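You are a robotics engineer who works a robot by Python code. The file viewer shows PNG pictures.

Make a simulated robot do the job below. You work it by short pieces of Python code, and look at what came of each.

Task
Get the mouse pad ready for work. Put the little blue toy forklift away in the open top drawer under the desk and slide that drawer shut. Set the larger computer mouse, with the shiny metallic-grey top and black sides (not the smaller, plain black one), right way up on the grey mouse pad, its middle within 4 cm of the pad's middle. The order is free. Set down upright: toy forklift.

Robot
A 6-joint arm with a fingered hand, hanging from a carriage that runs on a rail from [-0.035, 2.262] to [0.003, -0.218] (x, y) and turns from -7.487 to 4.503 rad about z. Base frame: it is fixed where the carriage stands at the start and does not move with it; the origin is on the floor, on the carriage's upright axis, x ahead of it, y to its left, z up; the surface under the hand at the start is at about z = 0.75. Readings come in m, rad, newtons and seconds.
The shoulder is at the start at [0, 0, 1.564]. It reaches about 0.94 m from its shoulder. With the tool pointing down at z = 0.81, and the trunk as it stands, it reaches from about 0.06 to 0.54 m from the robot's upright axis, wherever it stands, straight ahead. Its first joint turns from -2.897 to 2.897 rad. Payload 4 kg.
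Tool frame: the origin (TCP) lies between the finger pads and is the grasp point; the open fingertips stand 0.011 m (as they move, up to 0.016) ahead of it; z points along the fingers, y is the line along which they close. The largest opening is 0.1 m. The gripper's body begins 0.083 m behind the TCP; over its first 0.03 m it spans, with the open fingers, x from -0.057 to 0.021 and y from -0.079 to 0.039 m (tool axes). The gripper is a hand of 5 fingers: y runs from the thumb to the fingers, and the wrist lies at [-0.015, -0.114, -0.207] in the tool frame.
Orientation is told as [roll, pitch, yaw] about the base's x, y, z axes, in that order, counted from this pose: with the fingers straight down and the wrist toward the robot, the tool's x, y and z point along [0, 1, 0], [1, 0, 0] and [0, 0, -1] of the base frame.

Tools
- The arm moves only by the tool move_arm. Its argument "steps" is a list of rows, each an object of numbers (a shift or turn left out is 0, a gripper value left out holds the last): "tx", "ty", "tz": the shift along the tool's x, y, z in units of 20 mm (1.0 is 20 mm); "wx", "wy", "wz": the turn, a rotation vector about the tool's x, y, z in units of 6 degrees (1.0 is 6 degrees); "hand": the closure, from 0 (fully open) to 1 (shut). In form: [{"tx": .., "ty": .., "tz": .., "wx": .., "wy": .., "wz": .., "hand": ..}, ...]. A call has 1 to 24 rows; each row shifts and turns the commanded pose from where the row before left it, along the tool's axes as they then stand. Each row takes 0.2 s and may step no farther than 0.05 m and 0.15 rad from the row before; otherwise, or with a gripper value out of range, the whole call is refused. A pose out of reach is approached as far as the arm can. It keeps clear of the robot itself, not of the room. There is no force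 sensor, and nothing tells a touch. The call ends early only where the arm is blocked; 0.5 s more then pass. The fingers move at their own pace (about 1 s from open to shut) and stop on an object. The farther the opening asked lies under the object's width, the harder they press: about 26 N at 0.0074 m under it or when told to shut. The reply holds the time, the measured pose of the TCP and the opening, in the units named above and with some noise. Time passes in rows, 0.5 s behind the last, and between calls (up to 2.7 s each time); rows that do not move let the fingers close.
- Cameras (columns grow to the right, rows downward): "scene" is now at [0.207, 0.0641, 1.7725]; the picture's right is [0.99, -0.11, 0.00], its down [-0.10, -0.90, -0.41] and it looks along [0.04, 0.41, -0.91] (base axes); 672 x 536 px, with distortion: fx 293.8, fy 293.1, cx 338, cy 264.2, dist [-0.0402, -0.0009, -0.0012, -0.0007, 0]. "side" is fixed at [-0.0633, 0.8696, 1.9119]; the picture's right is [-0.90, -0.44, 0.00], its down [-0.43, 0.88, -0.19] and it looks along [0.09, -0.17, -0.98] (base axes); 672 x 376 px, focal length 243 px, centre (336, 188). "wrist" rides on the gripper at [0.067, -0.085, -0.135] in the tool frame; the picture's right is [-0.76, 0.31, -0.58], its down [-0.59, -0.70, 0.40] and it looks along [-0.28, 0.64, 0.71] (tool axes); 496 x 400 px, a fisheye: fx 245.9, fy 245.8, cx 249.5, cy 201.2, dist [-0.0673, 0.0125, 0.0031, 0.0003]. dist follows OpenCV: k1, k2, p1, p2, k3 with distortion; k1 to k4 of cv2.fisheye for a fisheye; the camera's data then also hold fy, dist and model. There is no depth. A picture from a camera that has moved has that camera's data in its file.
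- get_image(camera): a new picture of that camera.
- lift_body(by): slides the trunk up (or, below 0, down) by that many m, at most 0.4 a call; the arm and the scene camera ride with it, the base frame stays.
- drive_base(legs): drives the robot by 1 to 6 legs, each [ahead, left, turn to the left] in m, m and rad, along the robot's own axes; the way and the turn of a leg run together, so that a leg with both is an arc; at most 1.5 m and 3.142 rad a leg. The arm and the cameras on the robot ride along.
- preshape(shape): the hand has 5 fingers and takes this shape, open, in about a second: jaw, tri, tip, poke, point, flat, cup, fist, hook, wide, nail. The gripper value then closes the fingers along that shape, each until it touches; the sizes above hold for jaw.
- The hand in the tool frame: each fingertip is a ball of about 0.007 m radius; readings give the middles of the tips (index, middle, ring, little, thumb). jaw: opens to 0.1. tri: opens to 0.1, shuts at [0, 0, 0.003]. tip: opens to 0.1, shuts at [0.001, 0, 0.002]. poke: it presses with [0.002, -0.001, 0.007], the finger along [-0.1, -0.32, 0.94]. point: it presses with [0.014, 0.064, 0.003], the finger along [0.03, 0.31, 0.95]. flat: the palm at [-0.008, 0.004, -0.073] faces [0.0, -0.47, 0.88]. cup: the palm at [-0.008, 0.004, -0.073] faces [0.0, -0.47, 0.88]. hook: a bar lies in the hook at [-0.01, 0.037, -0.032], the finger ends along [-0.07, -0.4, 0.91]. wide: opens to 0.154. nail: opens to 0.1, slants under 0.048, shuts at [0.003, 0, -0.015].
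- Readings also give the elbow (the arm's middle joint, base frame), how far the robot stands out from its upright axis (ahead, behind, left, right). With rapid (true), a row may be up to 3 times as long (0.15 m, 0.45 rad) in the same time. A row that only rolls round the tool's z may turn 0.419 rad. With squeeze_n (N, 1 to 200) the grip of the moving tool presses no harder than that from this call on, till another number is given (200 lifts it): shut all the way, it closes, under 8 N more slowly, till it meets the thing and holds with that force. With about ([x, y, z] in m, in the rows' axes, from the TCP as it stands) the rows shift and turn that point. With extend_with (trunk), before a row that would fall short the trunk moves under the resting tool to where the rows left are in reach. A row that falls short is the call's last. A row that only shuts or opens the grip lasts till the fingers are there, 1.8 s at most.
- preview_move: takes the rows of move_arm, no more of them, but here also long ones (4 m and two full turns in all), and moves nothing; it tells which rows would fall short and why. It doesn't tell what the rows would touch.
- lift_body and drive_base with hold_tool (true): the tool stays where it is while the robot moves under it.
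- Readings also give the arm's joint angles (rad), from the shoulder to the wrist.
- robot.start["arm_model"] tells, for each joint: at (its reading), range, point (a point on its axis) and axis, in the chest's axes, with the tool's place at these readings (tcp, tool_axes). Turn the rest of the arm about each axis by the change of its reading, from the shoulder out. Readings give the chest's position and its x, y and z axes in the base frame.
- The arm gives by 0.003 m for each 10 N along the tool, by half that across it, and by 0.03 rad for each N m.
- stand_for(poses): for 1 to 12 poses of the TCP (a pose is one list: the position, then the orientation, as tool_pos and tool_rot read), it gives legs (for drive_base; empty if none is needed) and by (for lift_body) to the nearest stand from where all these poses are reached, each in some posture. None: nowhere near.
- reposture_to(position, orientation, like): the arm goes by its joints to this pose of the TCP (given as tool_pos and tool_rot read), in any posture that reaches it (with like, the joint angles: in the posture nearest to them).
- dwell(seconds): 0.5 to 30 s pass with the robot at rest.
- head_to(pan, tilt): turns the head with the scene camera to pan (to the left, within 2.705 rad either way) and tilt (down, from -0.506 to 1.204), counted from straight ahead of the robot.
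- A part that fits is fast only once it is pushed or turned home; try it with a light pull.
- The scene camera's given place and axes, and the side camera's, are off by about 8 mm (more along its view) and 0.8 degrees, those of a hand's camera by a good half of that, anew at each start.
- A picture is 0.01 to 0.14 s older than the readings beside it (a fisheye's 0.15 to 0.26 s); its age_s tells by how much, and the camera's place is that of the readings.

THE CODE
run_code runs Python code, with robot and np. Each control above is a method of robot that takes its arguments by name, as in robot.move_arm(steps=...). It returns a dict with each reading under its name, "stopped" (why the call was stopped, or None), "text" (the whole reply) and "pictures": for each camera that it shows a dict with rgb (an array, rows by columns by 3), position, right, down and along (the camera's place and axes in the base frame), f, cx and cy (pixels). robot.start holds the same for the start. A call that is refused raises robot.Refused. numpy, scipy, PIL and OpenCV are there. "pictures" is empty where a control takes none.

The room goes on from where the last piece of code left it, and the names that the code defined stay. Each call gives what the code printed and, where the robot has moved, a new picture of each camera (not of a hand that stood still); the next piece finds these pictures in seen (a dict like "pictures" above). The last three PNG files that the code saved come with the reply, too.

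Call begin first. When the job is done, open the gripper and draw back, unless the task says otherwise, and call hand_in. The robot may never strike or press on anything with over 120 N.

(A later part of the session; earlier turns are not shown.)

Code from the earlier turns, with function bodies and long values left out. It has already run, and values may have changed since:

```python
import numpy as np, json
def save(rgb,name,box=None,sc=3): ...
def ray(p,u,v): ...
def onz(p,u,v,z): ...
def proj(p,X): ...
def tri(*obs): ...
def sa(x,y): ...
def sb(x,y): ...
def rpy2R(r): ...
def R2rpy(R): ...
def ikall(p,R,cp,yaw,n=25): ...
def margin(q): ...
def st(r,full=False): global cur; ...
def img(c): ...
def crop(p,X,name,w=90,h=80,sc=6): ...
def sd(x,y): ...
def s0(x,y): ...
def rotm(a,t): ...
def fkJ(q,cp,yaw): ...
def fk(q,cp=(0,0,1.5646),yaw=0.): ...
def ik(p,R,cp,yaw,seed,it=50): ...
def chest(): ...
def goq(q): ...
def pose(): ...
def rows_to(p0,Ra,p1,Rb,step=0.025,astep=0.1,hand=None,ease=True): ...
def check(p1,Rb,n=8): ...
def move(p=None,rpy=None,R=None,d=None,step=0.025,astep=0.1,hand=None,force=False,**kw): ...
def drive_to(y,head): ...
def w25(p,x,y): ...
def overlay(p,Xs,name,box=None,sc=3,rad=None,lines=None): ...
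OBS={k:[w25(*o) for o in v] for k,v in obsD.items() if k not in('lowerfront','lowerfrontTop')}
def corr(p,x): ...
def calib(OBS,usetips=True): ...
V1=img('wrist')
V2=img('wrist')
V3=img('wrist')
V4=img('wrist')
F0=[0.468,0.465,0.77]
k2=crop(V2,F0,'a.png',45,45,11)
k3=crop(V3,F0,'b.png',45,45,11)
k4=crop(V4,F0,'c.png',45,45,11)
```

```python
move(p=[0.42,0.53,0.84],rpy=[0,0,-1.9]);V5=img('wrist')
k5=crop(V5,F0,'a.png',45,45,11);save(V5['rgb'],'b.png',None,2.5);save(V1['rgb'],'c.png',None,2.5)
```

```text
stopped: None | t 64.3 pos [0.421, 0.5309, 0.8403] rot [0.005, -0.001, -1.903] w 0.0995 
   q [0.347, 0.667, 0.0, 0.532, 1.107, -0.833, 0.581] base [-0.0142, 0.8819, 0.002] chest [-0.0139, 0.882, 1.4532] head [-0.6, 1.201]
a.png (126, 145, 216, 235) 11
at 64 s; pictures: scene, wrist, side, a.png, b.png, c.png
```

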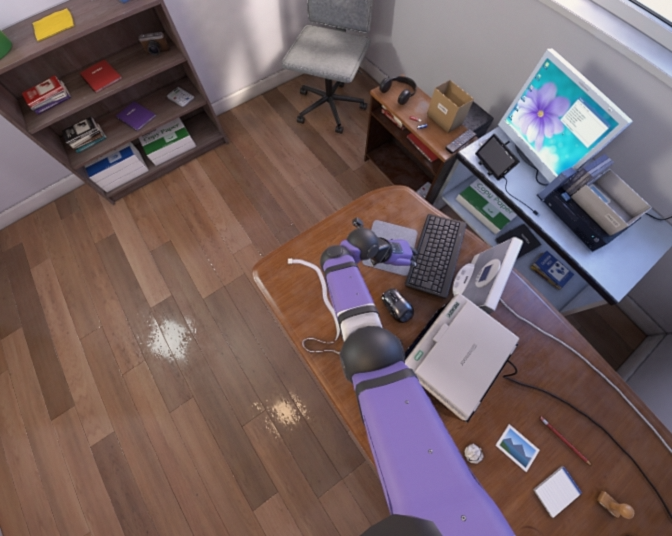

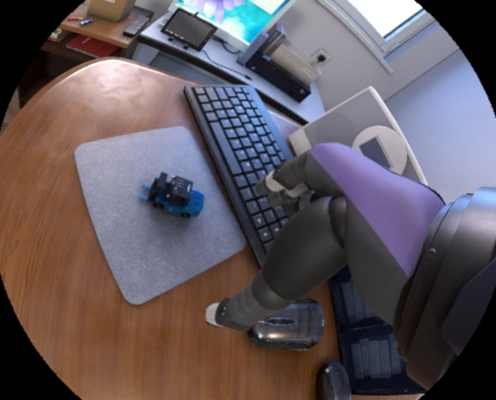

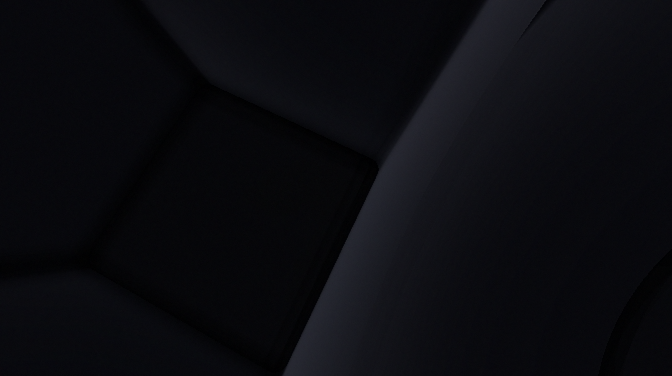

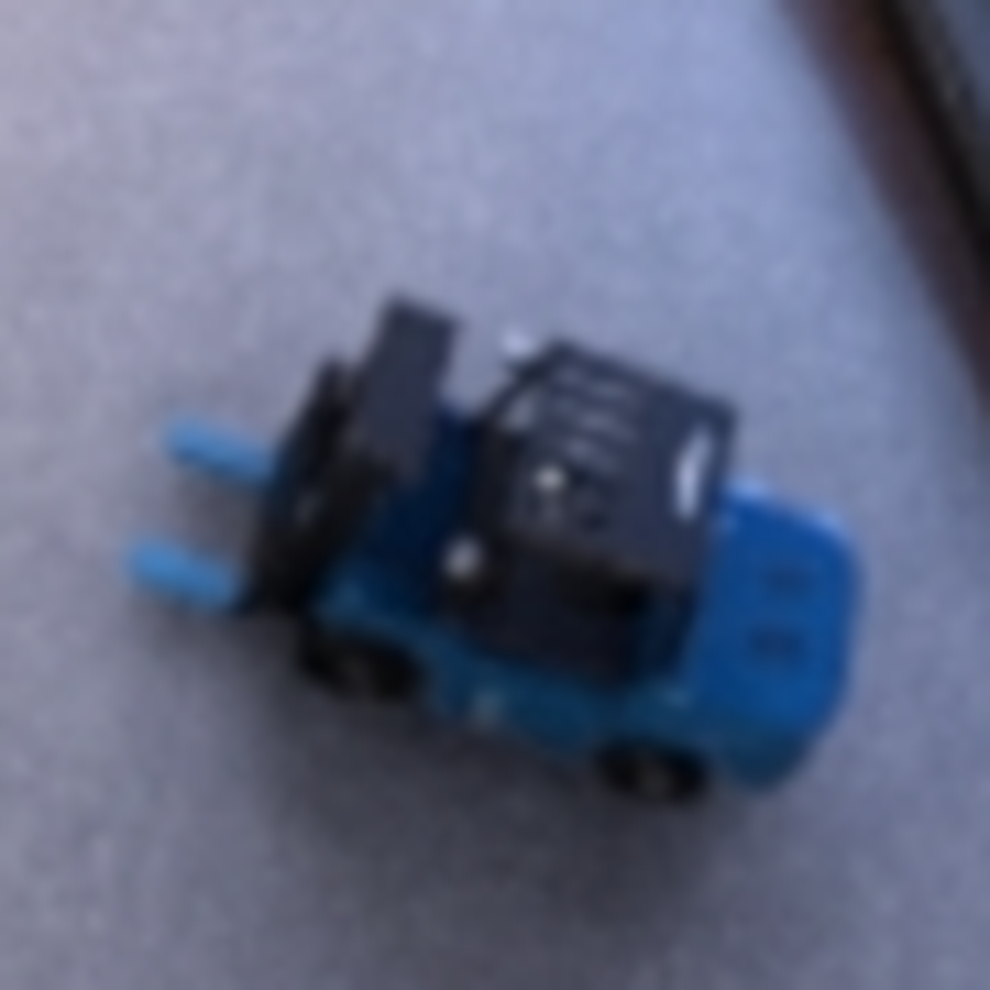

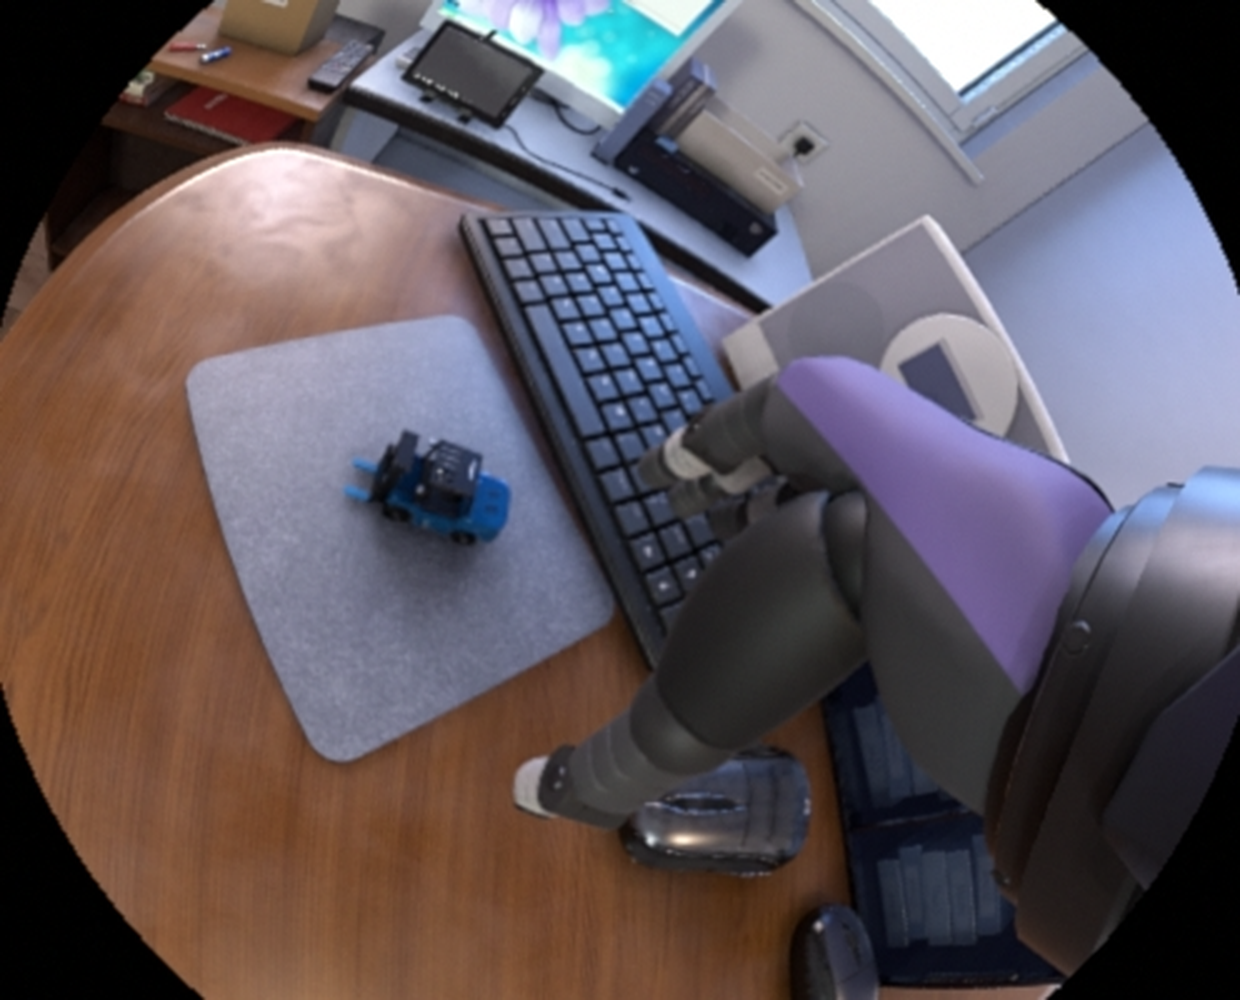

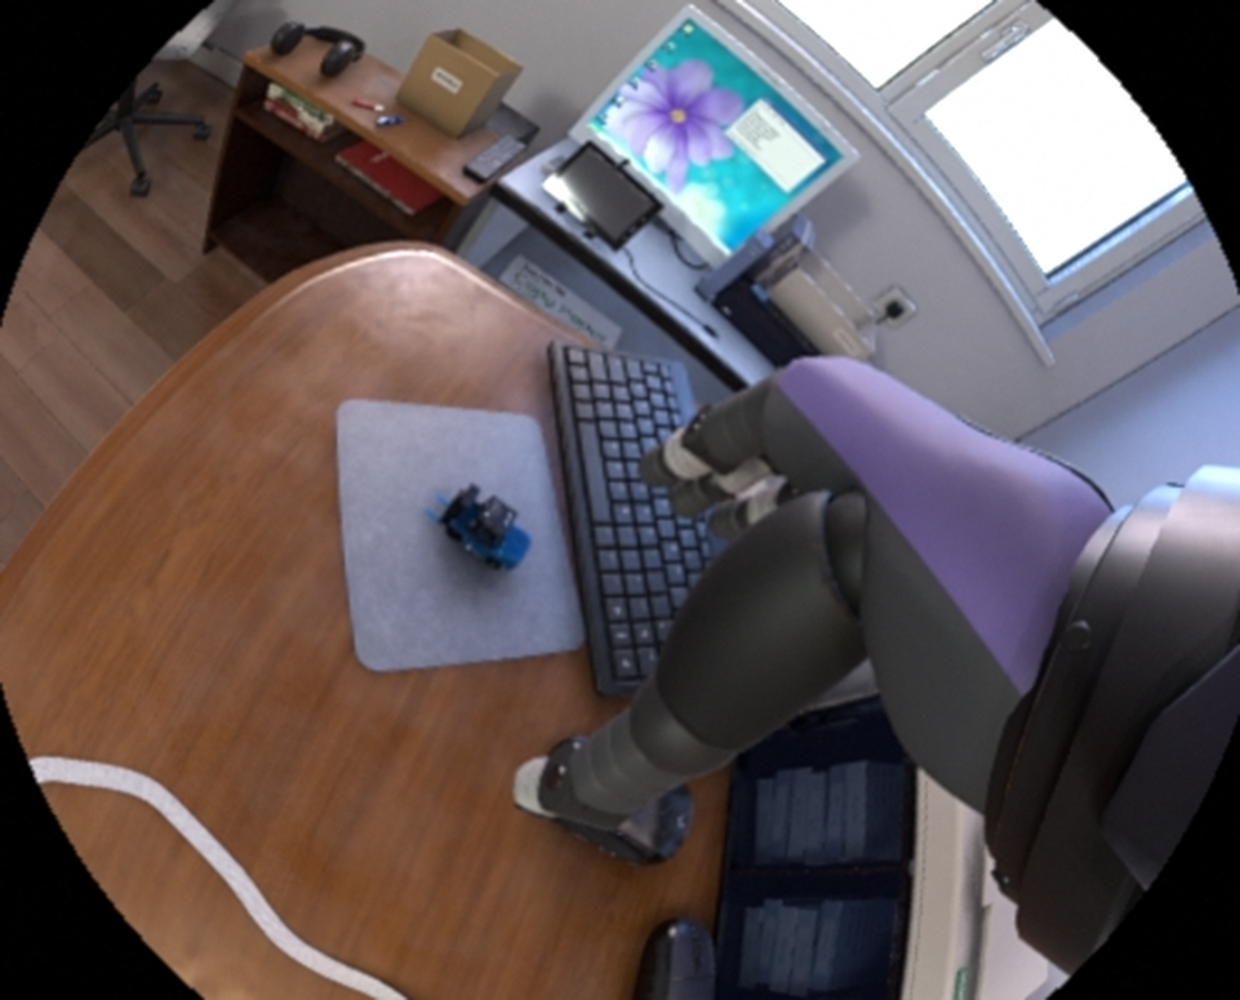

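```python
OBS2={'hubF':[k2(305,588),k3(337,580),k4(256,443),k5(362,672)],'hubR':[k2(523,752),k3(524,728),k4(406,738),k5(657,778)],
'forkL':[k2(132,450),k3(203,487),k4(168,230),k5(130,558)],'forkR':[k2(185,372),k3(255,440),k4(278,186),k5(165,435)],
'rooftext':[k2(635,483),k3(617,458),k4(620,490),k5(692,477)],'mastR':[k2(430,273),k3(443,312),k4(505,168),k5(397,292)],
'roofRR':[k2(682,450),k3(665,452),k4(705,482),k5(740,412)],'roofRL':[k2(618,555),k3(585,510),k4(555,572),k5(680,590)],
'dotL':[k2(660,670),k4(585,712),k5(778,645),k3(632,630)],'dotR':[k2(680,617),k4(630,670),k5(785,580)],
'rearLowL':[k2(615,790),k3(600,768),k4(505,828),k5(765,790)],
'padA':[w25(V1,364,667),w25(V2,413,628),w25(V3,311,389),w25(V4,276,655),w25(V5,337,760)],
'padB':[w25(V1,342,403),w25(V2,381,296),w25(V3,331,168),w25(V4,444,349),w25(V5,189,372)],
'padC':[w25(V1,535,418),w25(V2,609,331),w25(V3,541,211),w25(V5,467,318)],
'flower':[w25(V1,679,116),w25(V2,712,74),w25(V3,680,42),w25(V4,927,300)],
'plug':[w25(V1,893,310),w25(V2,925,284),w25(V5,803,146)],
'boxlabel':[w25(V1,447,80),w25(V2,473,29),w25(V4,711,175)],
'key':[w25(V1,625,664),w25(V3,641,438),w25(V4,655,859),w25(V5,662,588)][:3],
}
ALL=dict(OBS);ALL.update(OBS2)
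_=calib(OBS2,True)
print();XW=calib(ALL,True)
```

```text
x [-0.0188  0.0044  0.0044 -0.002  -0.0005 -0.0135] sd [0.0045 0.0041 0.0025 0.0012 0.0012 0.0011] rms 1.114016841789155
hubF [0.4798 0.4861 0.7585] [0.0006 0.0013 0.0024]
hubR [0.4486 0.4862 0.7579] [0.0007 0.0013 0.0024]
forkL [0.504  0.4795 0.7514] [0.0007 0.0015 0.0026]
forkR [0.5042 0.4656 0.7515] [0.0007 0.0016 0.0027]
rooftext [0.4601 0.4728 0.7892] [0.0006 0.0015 0.0023]
mastR [0.491  0.4642 0.786 ] [0.0007 0.0017 0.0024]
roofRR [0.4569 0.4638 0.7886] [0.0007 0.0017 0.0023]
roofRL [0.4578 0.4816 0.7868] [0.0009 0.002  0.0027]
dotL [0.4438 0.4772 0.7735] [0.0008 0.0017 0.0028]
dotR [0.4445 0.4705 0.774 ] [0.0009 0.0019 0.003 ]
rearLowL [0.4372 0.4833 0.7583] [0.0008 0.0019 0.0026]
padA [0.4855 0.5883 0.751 ] [0.0006 0.0007 0.0021]
padB [0.5936 0.4519 0.7476] [0.0014 0.0026 0.0032]
padC [0.4714 0.3605 0.7534] [0.0011 0.0035 0.0035]
flower [ 0.5758 -0.346   0.782 ] [0.0043 0.0325 0.0087]
plug [-0.0931 -0.6658  0.7168] [0.0442 0.0905 0.0231]
boxlabel [ 0.8979 -0.1762  0.6603] [0.013  0.0271 0.0119]
key [0.3378 0.4984 0.768 ] [0.0015 0.0022 0.0029]

x [-0.0053  0.0141  0.0029 -0.0039  0.0028 -0.013 ] sd [0.0021 0.0021 0.0017 0.0009 0.0008 0.0011] rms 1.2601617204302131
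noteTL [-0.3185  0.8477  0.5004] [0.001  0.0025 0.0027]
noteTR [-0.3942  0.845   0.5017] [0.0016 0.0027 0.0028]
noteBR [-0.3972  0.9183  0.5003] [0.0014 0.0018 0.0026]
noteBL [-0.3223  0.9215  0.4966] [0.0009 0.0019 0.0027]
noteBLlow [-0.3247  0.9222  0.4897] [0.001  0.0019 0.0027]
eraser [-0.4759  1.0245  0.5022] [0.0018 0.0011 0.0026]
red [-0.5061  0.8506  0.5024] [0.0034 0.003  0.0037]
pedtop [-0.6059  0.8777  0.6037] [0.0041 0.0033 0.003 ]
post1 [-0.3421  1.1303  0.5149] [0.0012 0.0009 0.0025]
post2 [-0.4739  1.1287  0.5149] [0.0032 0.0015 0.0039]
hend1 [-0.3238  1.1672  0.5147] [0.001  0.0007 0.0026]
hend2 [-0.491   1.1649  0.5176] [0.0027 0.001  0.004 ]
frontIn [-0.1961  1.1115  0.57  ] [0.0006 0.0006 0.0016]
frontOut [-0.1971  1.1277  0.569 ] [0.0007 0.0007 0.0016]
deskc [-0.6513  0.9016  0.7439] [0.0037 0.0022 0.002 ]
frontFarOut [-0.6087  1.127   0.5772] [0.0053 0.002  0.0042]
frontFarIn [-0.608   1.1133  0.5789] [0.0051 0.0019 0.0041]
floorFar [-0.5657  1.0907  0.4984] [0.0047 0.0014 0.005 ]
pedNear [-0.1922  0.8701  0.5942] [0.0012 0.0026 0.0025]
hubF [0.4794 0.4868 0.7608] [0.0006 0.0014 0.0024]
hubR [0.4484 0.4867 0.7601] [0.0006 0.0014 0.0023]
forkL [0.5032 0.4805 0.7541] [0.0006 0.0014 0.0024]
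forkR [0.5035 0.4669 0.7545] [0.0006 0.0017 0.0025]
rooftext [0.46   0.4738 0.7913] [0.0006 0.0016 0.0022]
mastR [0.4905 0.4658 0.7884] [0.0006 0.0015 0.0022]
roofRR [0.4568 0.4649 0.7907] [0.0006 0.0018 0.0022]
roofRL [0.4577 0.4824 0.7885] [0.0009 0.0023 0.0028]
dotL [0.4439 0.4781 0.7759] [0.0007 0.0016 0.0025]
dotR [0.4447 0.4717 0.7768] [0.0008 0.0019 0.0029]
rearLowL [0.4371 0.4831 0.7601] [0.0008 0.0022 0.0026]
padA [0.4846 0.5875 0.7508] [0.0006 0.0006 0.002 ]
padB [0.5928 0.4528 0.7497] [0.0012 0.002  0.0028]
padC [0.4717 0.3596 0.7562] [0.001  0.0041 0.0034]
flower [ 0.5794 -0.342   0.7958] [0.0039 0.0319 0.0073]
plug [-0.0884 -0.6716  0.7372] [0.0427 0.0893 0.0207]
boxlabel [ 0.896  -0.1656  0.6744] [0.0126 0.0266 0.0111]
key [0.3376 0.4965 0.7682] [0.0014 0.0019 0.0028]
at 64 s; pictures: none, as the robot has not moved
```

```python
def wr():
    return corr(img('wrist'),XW)
r=st(robot.preshape(shape='tri'));print(r['fingertips'])
print(check(np.array([0.462,0.474,0.77]),rpy2R([0,0,-np.pi/2])))
move(p=[0.462,0.474,0.83],rpy=[0,0,-np.pi/2],hand=0.4)
r=st(robot.move_arm(steps=[{'hand':0.4}]));print(r['fingertips'])
```

```text
stopped: None | t 65.2 pos [0.4213, 0.531, 0.8404] rot [0.003, -0.001, -1.901] w 0.0997 
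   q [0.347, 0.667, 0.0, 0.531, 1.107, -0.833, 0.579] base [-0.0142, 0.8819, 0.002] chest [-0.0139, 0.882, 1.4532] head [-0.6, 1.201]
[[0.0079, 0.0545, -0.0001], [-0.0093, 0.0569, 0.0038], [-0.0237, -0.0153, -0.0356], [-0.0352, -0.0143, -0.0426], [-0.0002, -0.0572, 0.0033]]
(np.float64(0.04580243125902888), np.float64(0.0), array([ 0.4934,  0.8276,  0.    ,  0.0471,  0.5779, -0.4497,  0.7109]))
stopped: None | t 66.7 pos [0.4621, 0.472, 0.83] rot [0.0, 0.0, -1.575] w 0.0601 
   q [0.478, 0.808, 0.0, 0.248, 0.705, -0.595, 0.557] base [-0.0142, 0.8819, 0.002] chest [-0.0137, 0.8816, 1.4525] head [-0.6, 1.201]
stopped: None | t 67.0 pos [0.4616, 0.4724, 0.8296] rot [0.0, 0.002, -1.576] w 0.0612 
   q [0.478, 0.808, 0.0, 0.248, 0.705, -0.595, 0.559] base [-0.0142, 0.8819, 0.002] chest [-0.0139, 0.8817, 1.4526] head [-0.6, 1.201]
[[0.008, 0.0361, 0.0041], [-0.0075, 0.037, 0.0044], [-0.0238, -0.0159, -0.0413], [-0.0336, -0.0161, -0.0487], [0.0005, -0.0381, 0.0025]]
at 67 s; pictures: scene, wrist, side
```

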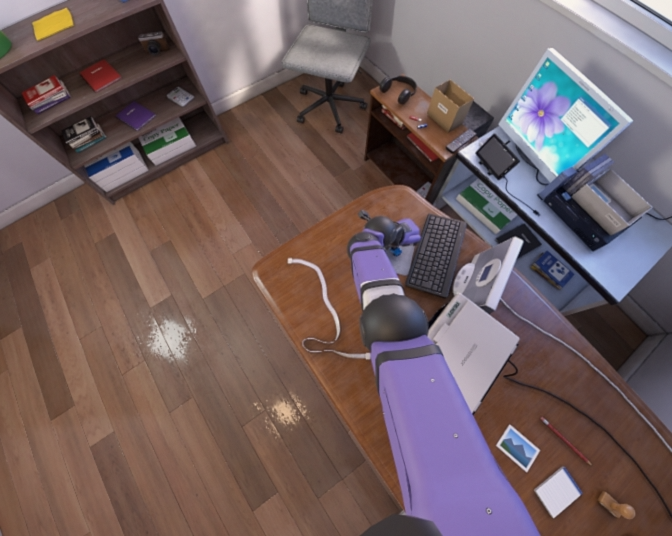

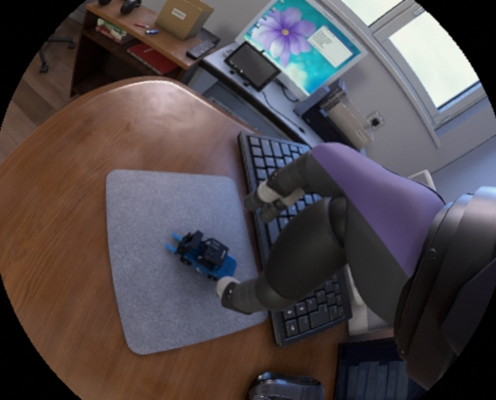

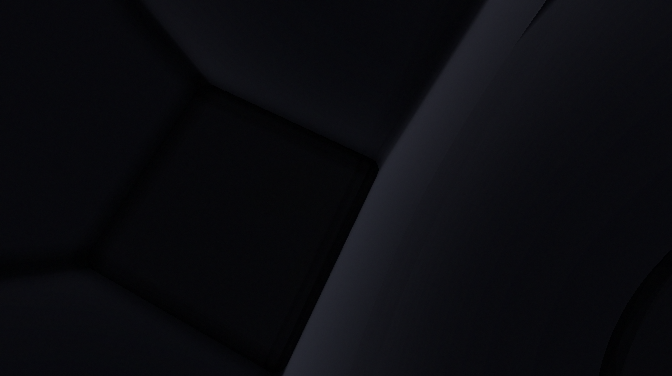

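```python
st(robot.lift_body(by=-0.08,hold_tool=True))
move(p=[0.462,0.474,0.795],rpy=[0,0,-np.pi/2],step=0.012)
W=wr();P,R=pose();tips=np.array(cur['fingertips'])
box=[[0.437,0.4865,0.753],[0.504,0.4865,0.753],[0.504,0.4615,0.753],[0.437,0.4615,0.753],[0.437,0.4865,0.753]]
overlay(W,np.r_[P+tips[[0,1,4]]@R.T],'a.png',(140,160,320,340),6,0.007,[box])
print(proj(W,[[0.4794,0.4868,0.7608],[0.4484,0.4867,0.7601],[0.5032,0.4805,0.7541]])*6-np.array([140,160])*6+2.5)
```

```text
stopped: None | t 69.0 pos [0.4626, 0.4722, 0.8308] rot [0.0, 0.002, -1.576] w 0.0612 
   q [0.449, 0.661, 0.0, 0.817, 1.026, -0.881, 0.131] base [-0.0142, 0.8819, 0.002] chest [-0.0133, 0.8818, 1.3719] head [-0.6, 1.201]
stopped: None | t 70.1 pos [0.4621, 0.475, 0.7956] rot [-0.004, 0.0, -1.567] w 0.0612 
   q [0.457, 0.67, 0.0, 0.679, 0.895, -0.805, 0.284] base [-0.0142, 0.8819, 0.002] chest [-0.0133, 0.8818, 1.3719] head [-0.6, 1.201]
[[392.1456 552.4102]
 [565.6906 666.0023]
 [251.9673 432.951 ]]
at 70 s; pictures: scene, wrist, side, a.png
```

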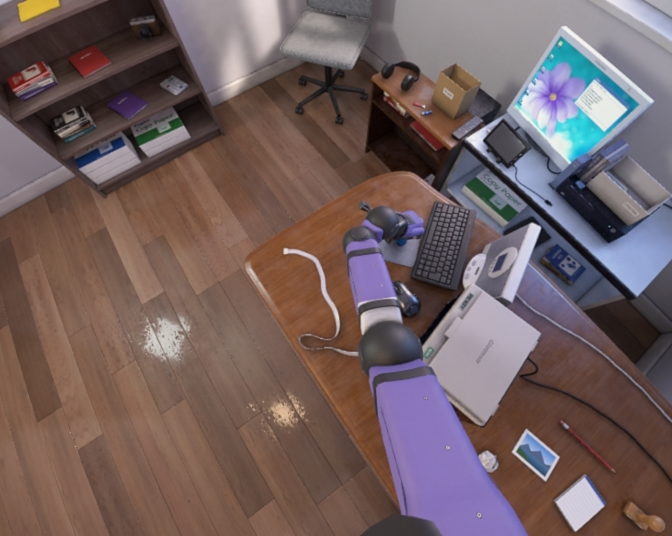

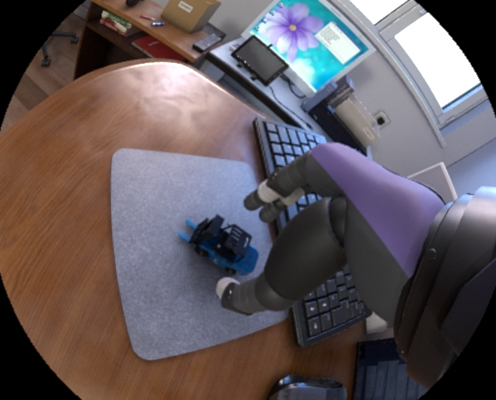

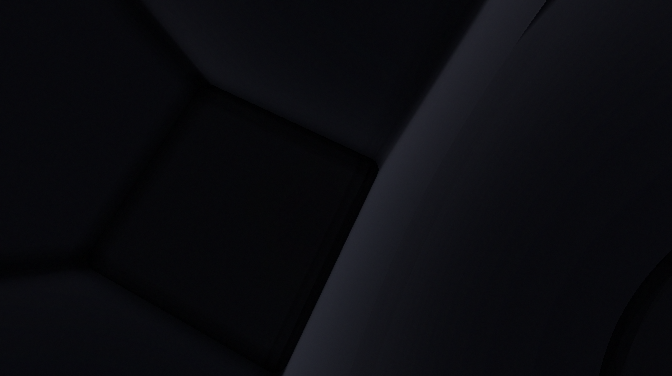

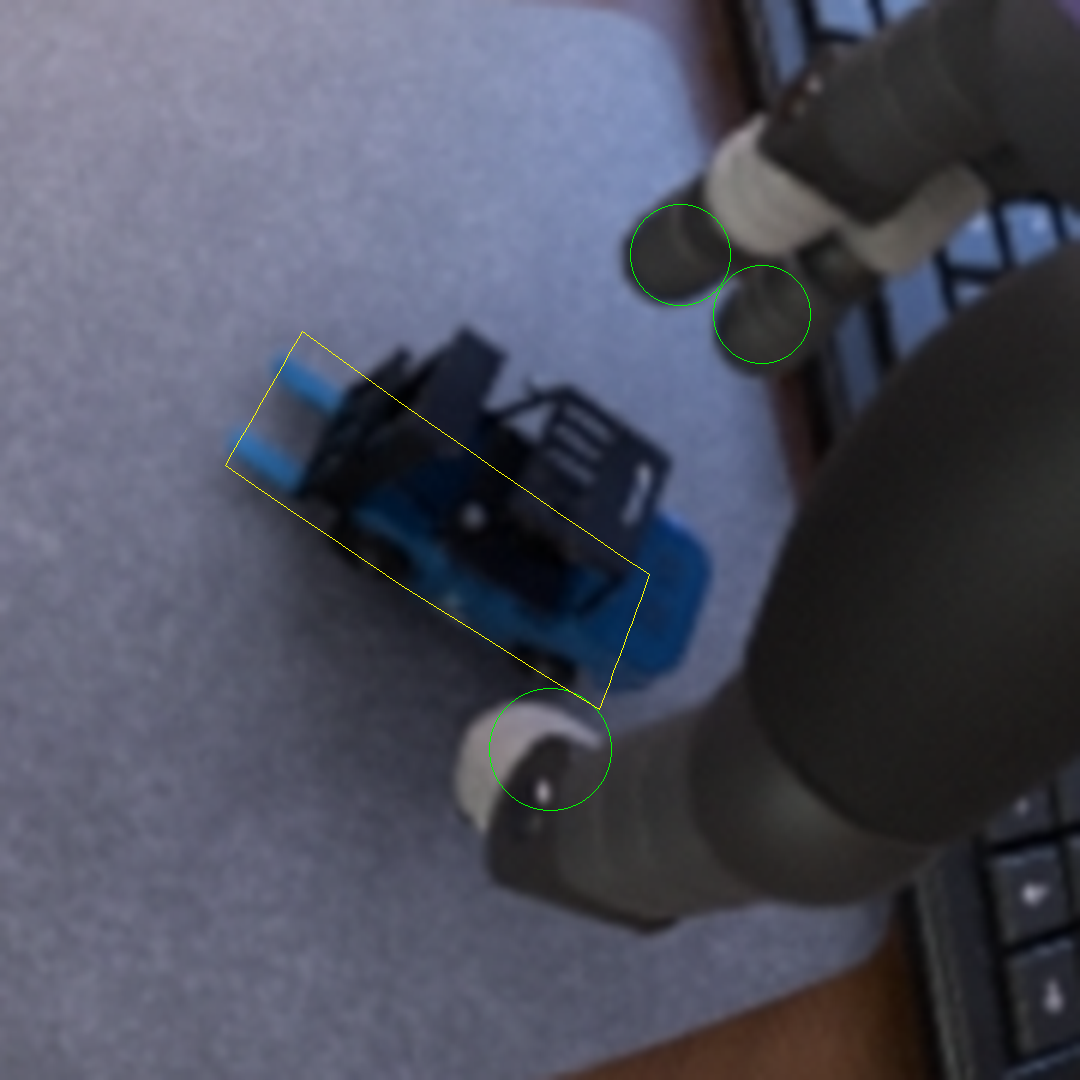

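```python
move(p=[0.463,0.4745,0.769],rpy=[0,0,-np.pi/2],step=0.007)
r=st(robot.move_arm(steps=[{'hand':0.55},{'hand':0.62}],squeeze_n=10));print(r['fingertips'])
r=st(robot.move_arm(steps=[{'hand':1.0},{},{}],squeeze_n=10));print(r['fingertips'])
Pg,Rg=pose()
W=wr();WG=W
overlay(W,None,'a.png',(140,140,320,320),6,0.007,[box])
```

```text
stopped: None | t 71.3 pos [0.4625, 0.4755, 0.7688] rot [0.003, 0.0, -1.572] w 0.0612 
   q [0.469, 0.703, 0.0, 0.522, 0.794, -0.721, 0.419] base [-0.0142, 0.8819, 0.002] chest [-0.0133, 0.8818, 1.3719] head [-0.6, 1.201]
stopped: None | t 73.0 pos [0.4625, 0.4757, 0.7688] rot [0.003, 0.0, -1.57] w 0.0351 
   q [0.469, 0.703, 0.0, 0.524, 0.794, -0.721, 0.417] base [-0.0142, 0.8819, 0.002] chest [-0.0134, 0.8818, 1.3719] head [-0.6, 1.201]
[[0.0069, 0.0237, 0.0038], [-0.0088, 0.024, 0.0027], [-0.0243, -0.0171, -0.0418], [-0.0328, -0.0153, -0.0498], [0.0007, -0.0234, 0.003]]
stopped: None | t 74.9 pos [0.4625, 0.4757, 0.7687] rot [0.003, 0.0, -1.57] w 0.0199 
   q [0.469, 0.703, 0.0, 0.524, 0.794, -0.721, 0.419] base [-0.0142, 0.8819, 0.002] chest [-0.0134, 0.8818, 1.3719] head [-0.6, 1.201]
[[0.0094, 0.0165, 0.0041], [-0.009, 0.0175, 0.0033], [-0.0229, -0.0203, -0.0498], [-0.0312, -0.018, -0.0597], [-0.0002, -0.0174, 0.0033]]
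at 75 s; pictures: scene, wrist, side, a.png
```

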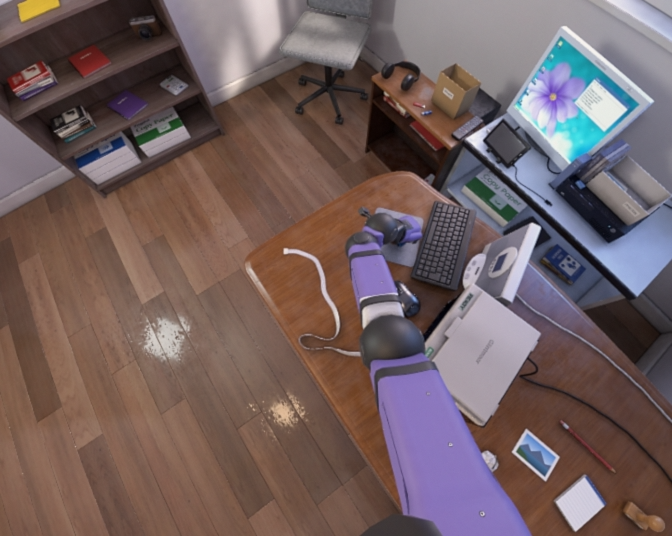

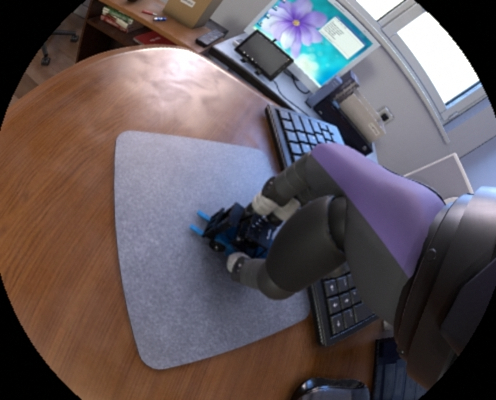

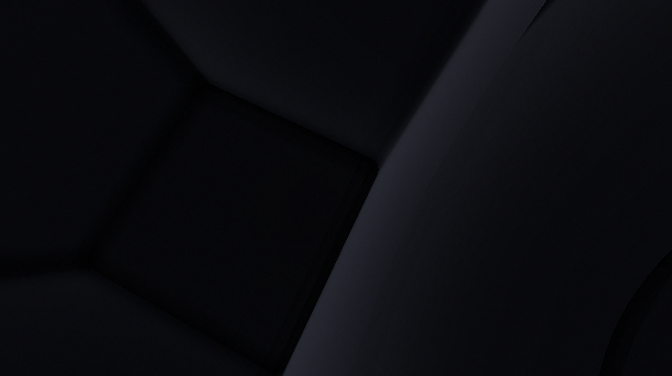

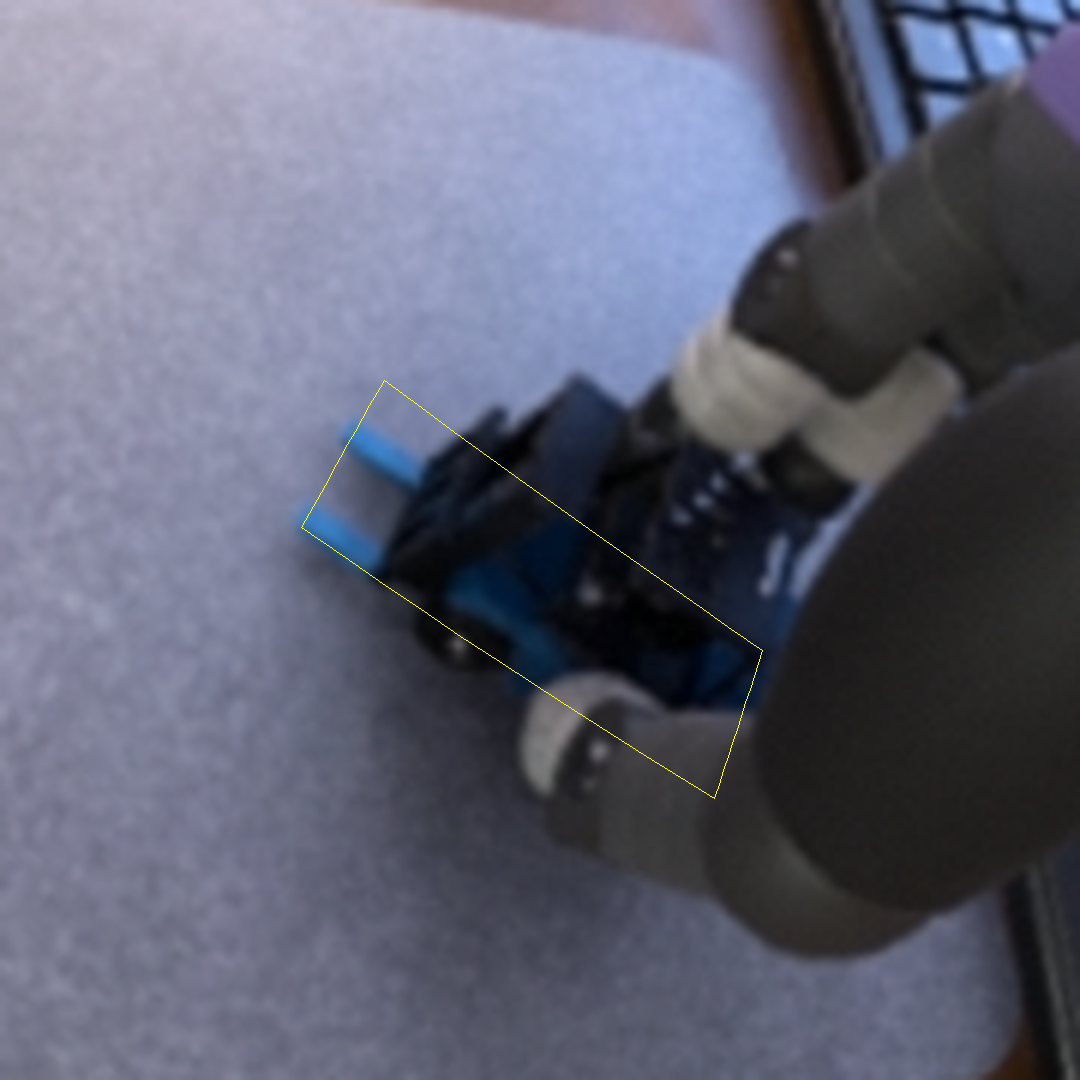

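```python
move(d=[0,0,0.04],step=0.008)
W=wr();WG2=W;print(cur['fingertips'])
P,R=pose()
feat={'hubF':[0.4794,0.4868,0.7608],'forkL':[0.5032,0.4805,0.7541],'forkR':[0.5035,0.4669,0.7545],'rooftext':[0.46,0.4738,0.7913],'mastR':[0.4905,0.4658,0.7884]}
featT={k:Rg.T@(np.array(v)-Pg) for k,v in feat.items()}
overlay(W,np.array([P+R@v for v in featT.values()]),'a.png',(175,175,295,285),9)
```

```text
stopped: None | t 76.6 pos [0.4612, 0.4756, 0.8073] rot [0.003, 0.0, -1.57] w 0.0199 
   q [0.454, 0.656, 0.0, 0.75, 0.942, -0.84, 0.229] base [-0.0142, 0.8819, 0.002] chest [-0.0134, 0.8818, 1.3719] head [-0.6, 1.201]
[[0.0094, 0.0165, 0.0041], [-0.009, 0.0175, 0.0033], [-0.0222, -0.0191, -0.0552], [-0.0319, -0.0169, -0.0625], [-0.0002, -0.0174, 0.0033]]
at 77 s; pictures: scene, wrist, side, a.png
```

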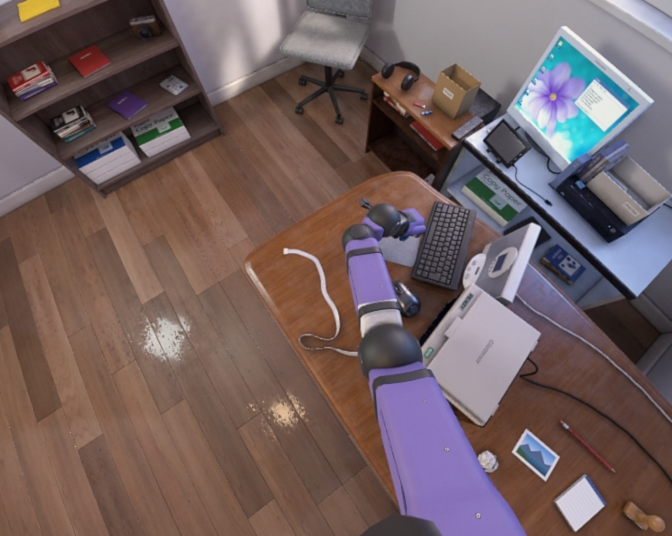

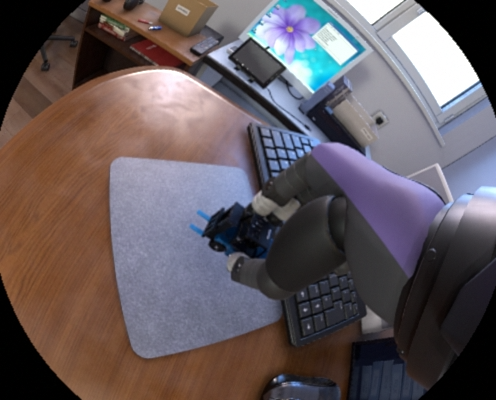

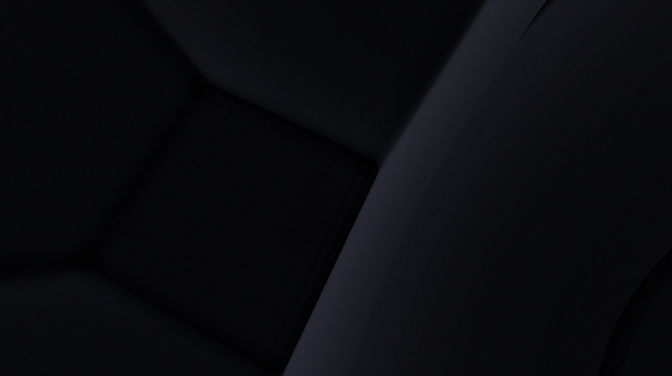

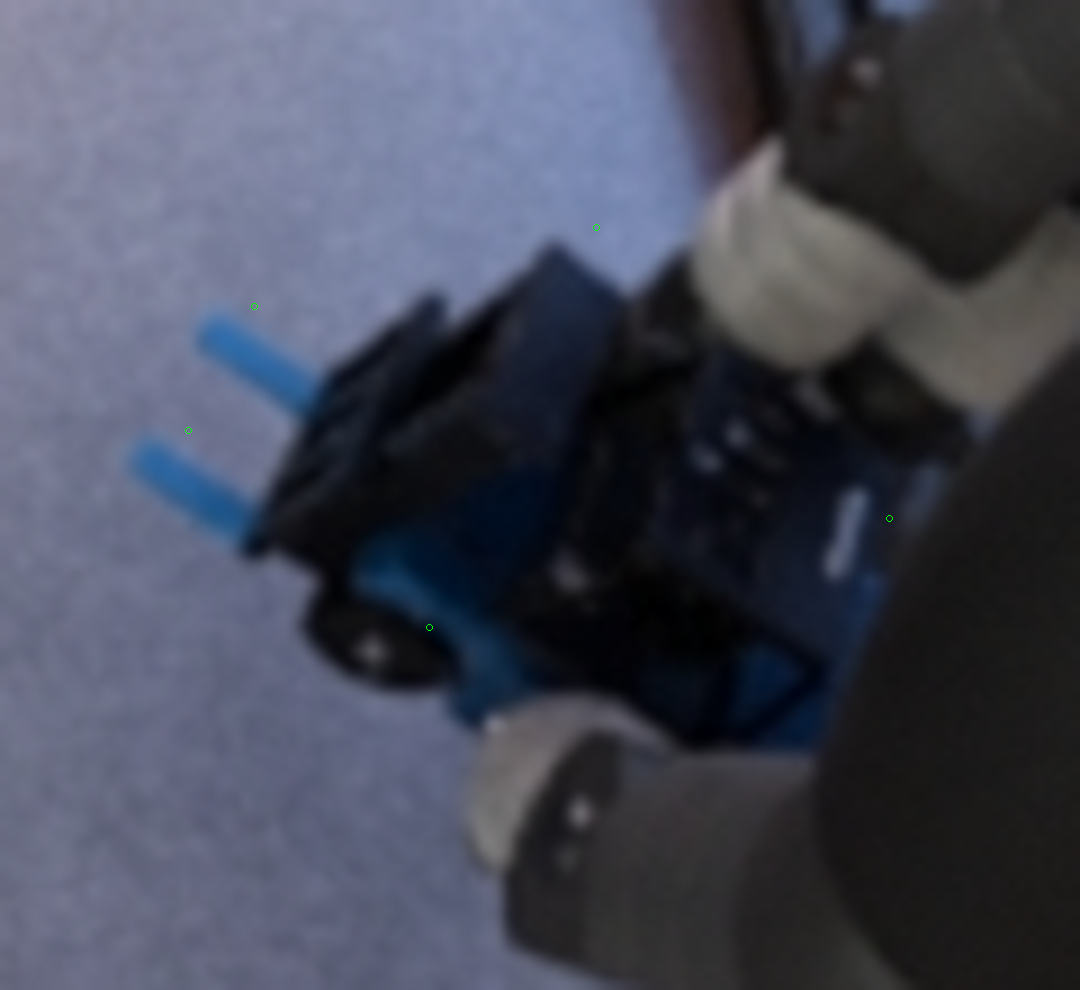

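```python
st(robot.lift_body(by=0.18))
move(p=[0.43,0.58,0.96],rpy=[0,0,-1.45])
drive_to(1.45,0.0)
print(cur['gripper_width'])
drive_to(1.45,-1.8)
st(robot.head_to(pan=-0.3,tilt=1.2))
```

```text
stopped: None | t 79.4 pos [0.4633, 0.4743, 0.9871] rot [0.003, 0.0, -1.57] w 0.0199 
   q [0.454, 0.658, 0.0, 0.75, 0.946, -0.841, 0.225] base [-0.0142, 0.8819, 0.002] chest [-0.0131, 0.8826, 1.55] head [-0.6, 1.201]
stopped: None | t 80.9 pos [0.4295, 0.5794, 0.9615] rot [0.005, -0.003, -1.452] w 0.0184 
   q [0.278, 0.367, 0.0, 1.164, 1.124, -0.904, 0.068] base [-0.0142, 0.8819, 0.002] chest [-0.013, 0.8826, 1.5501] head [-0.6, 1.201]
stopped: None | t 84.2 pos [0.4186, 1.1416, 0.9636] rot [0.005, -0.004, -1.45] w 0.0197 
   q [0.279, 0.365, 0.0, 1.169, 1.122, -0.906, 0.063] base [-0.0235, 1.4412, 0.003] chest [-0.0215, 1.4443, 1.5507] head [-0.6, 1.201]
0.0197
stopped: None | t 89.2 pos [-0.4169, 1.0885, 0.9614] rot [0.005, -0.001, 3.036] w 0.019 
   q [0.281, 0.363, 0.0, 1.171, 1.121, -0.908, 0.063] base [-0.02, 1.4502, -1.799] chest [-0.022, 1.4513, 1.5507] head [-0.6, 1.201]
stopped: None | t 90.3 pos [-0.4166, 1.0881, 0.9615] rot [0.005, -0.003, 3.036] w 0.019 
   q [0.281, 0.365, 0.0, 1.169, 1.122, -0.906, 0.063] base [-0.02, 1.4502, -1.799] chest [-0.022, 1.4512, 1.5507] head [-0.3, 1.201]
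at 90 s; pictures: scene, wrist, side
```

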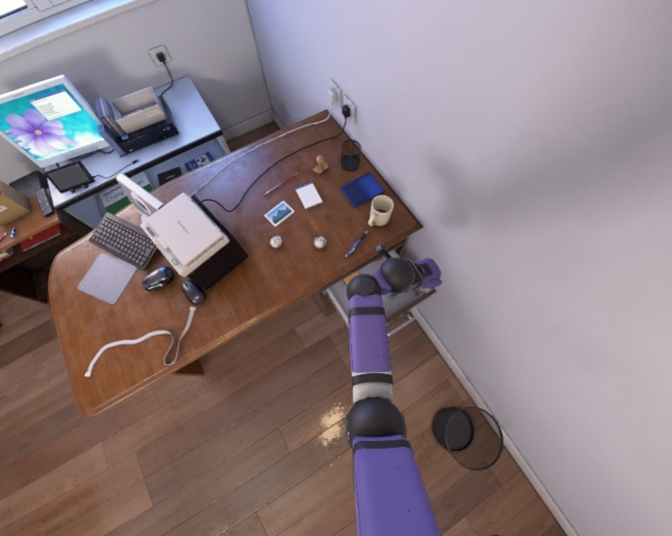

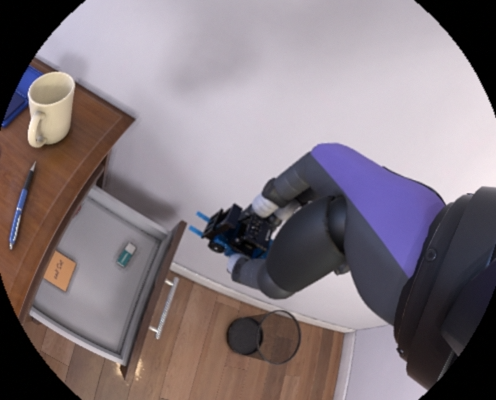

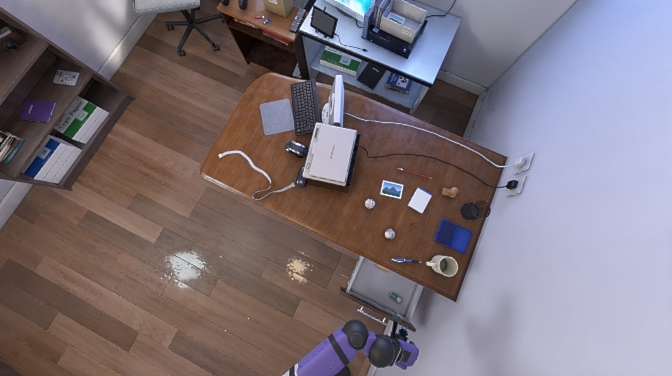

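```python
move(p=[-0.36,1.02,0.92],rpy=[0,0,-2.6])
st(robot.lift_body(by=-0.33))
print(check(np.array([-0.36,1.005,0.50]),rpy2R([0,0,-2.6])))
X1=img('wrist');save(X1['rgb'],'a.png',None,2.5)
```

```text
stopped: None | t 92.3 pos [-0.3609, 1.0187, 0.9218] rot [-0.004, 0.003, -2.597] w 0.019 
   q [0.3, 0.232, 0.0, 1.241, 0.454, -0.841, 0.065] base [-0.02, 1.4502, -1.799] chest [-0.022, 1.4513, 1.5507] head [-0.3, 1.201]
stopped: None | t 96.8 pos [-0.3605, 1.0193, 0.5921] rot [-0.004, 0.003, -2.599] w 0.0189 
   q [0.3, 0.232, 0.0, 1.243, 0.454, -0.841, 0.066] base [-0.02, 1.4502, -1.799] chest [-0.0223, 1.4507, 1.2209] head [-0.3, 1.201]
(np.float64(1.203852734754738e-05), np.float64(0.6261465784946998), array([ 0.3042,  0.4089,  0.    ,  0.6611,  0.3286, -0.4634,  0.2606]))
at 97 s; pictures: scene, wrist, side, a.png
```

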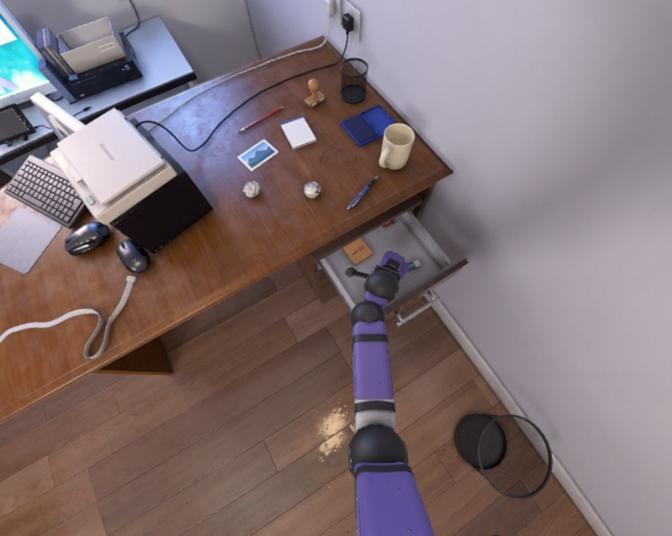

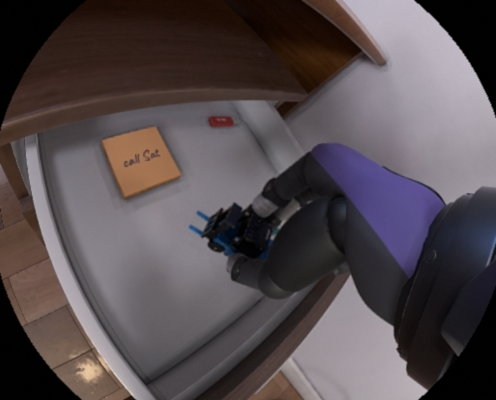

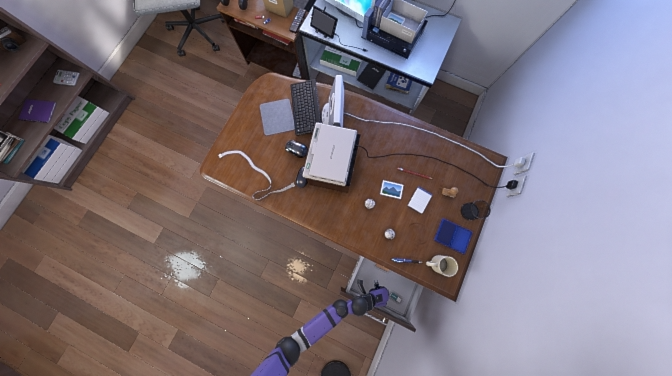

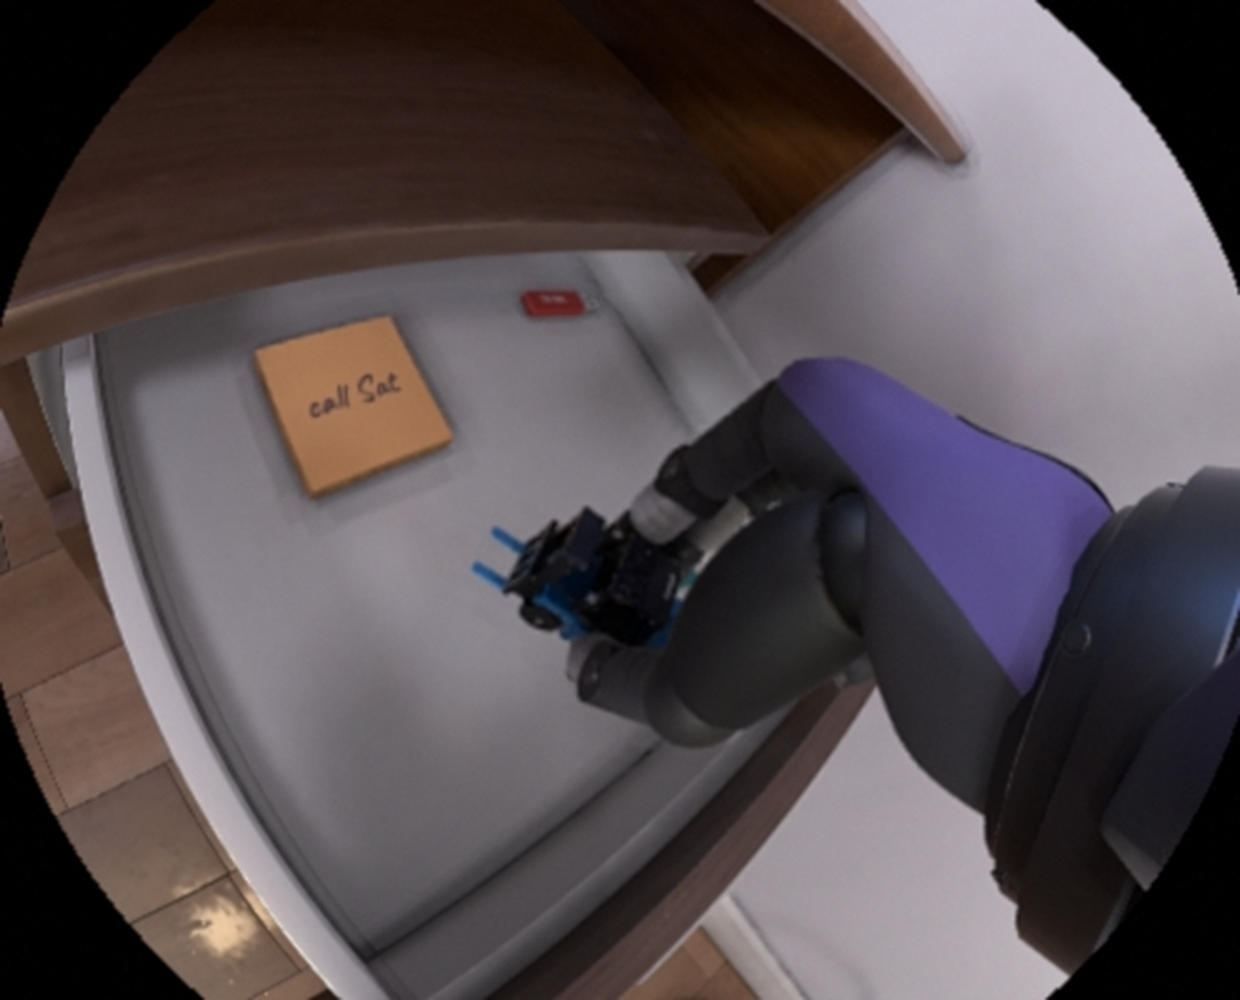

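```python
move(p=[-0.38,1.0,0.54],rpy=[0,0,-2.3],step=0.015);X2=img('wrist')
move(p=[-0.35,1.005,0.54],rpy=[0,0,-2.6],step=0.015);X3=img('wrist')
N0=[-0.36,0.895,0.497]
n1=crop(corr(X1,XW),N0,'a.png',70,60,7);n2=crop(corr(X2,XW),N0,'b.png',70,60,7);n3=crop(corr(X3,XW),N0,'c.png',70,60,7)
```

```text
stopped: None | t 98.2 pos [-0.3789, 0.998, 0.5408] rot [0.006, -0.004, -2.304] w 0.0189 
   q [0.459, 0.342, 0.0, 0.918, 0.03, -0.613, 0.026] base [-0.02, 1.4502, -1.799] chest [-0.0222, 1.4507, 1.2209] head [-0.3, 1.201]
stopped: None | t 99.4 pos [-0.3524, 1.0061, 0.5399] rot [-0.003, -0.006, -2.595] w 0.0189 
   q [0.276, 0.297, 0.0, 0.974, 0.393, -0.651, 0.182] base [-0.02, 1.4502, -1.799] chest [-0.0224, 1.4506, 1.2209] head [-0.3, 1.201]
a.png (76, 105, 216, 225) 7
b.png (108, 93, 248, 213) 7
c.png (104, 87, 244, 207) 7
at 99 s; pictures: scene, wrist, side, a.png, b.png, c.png
```

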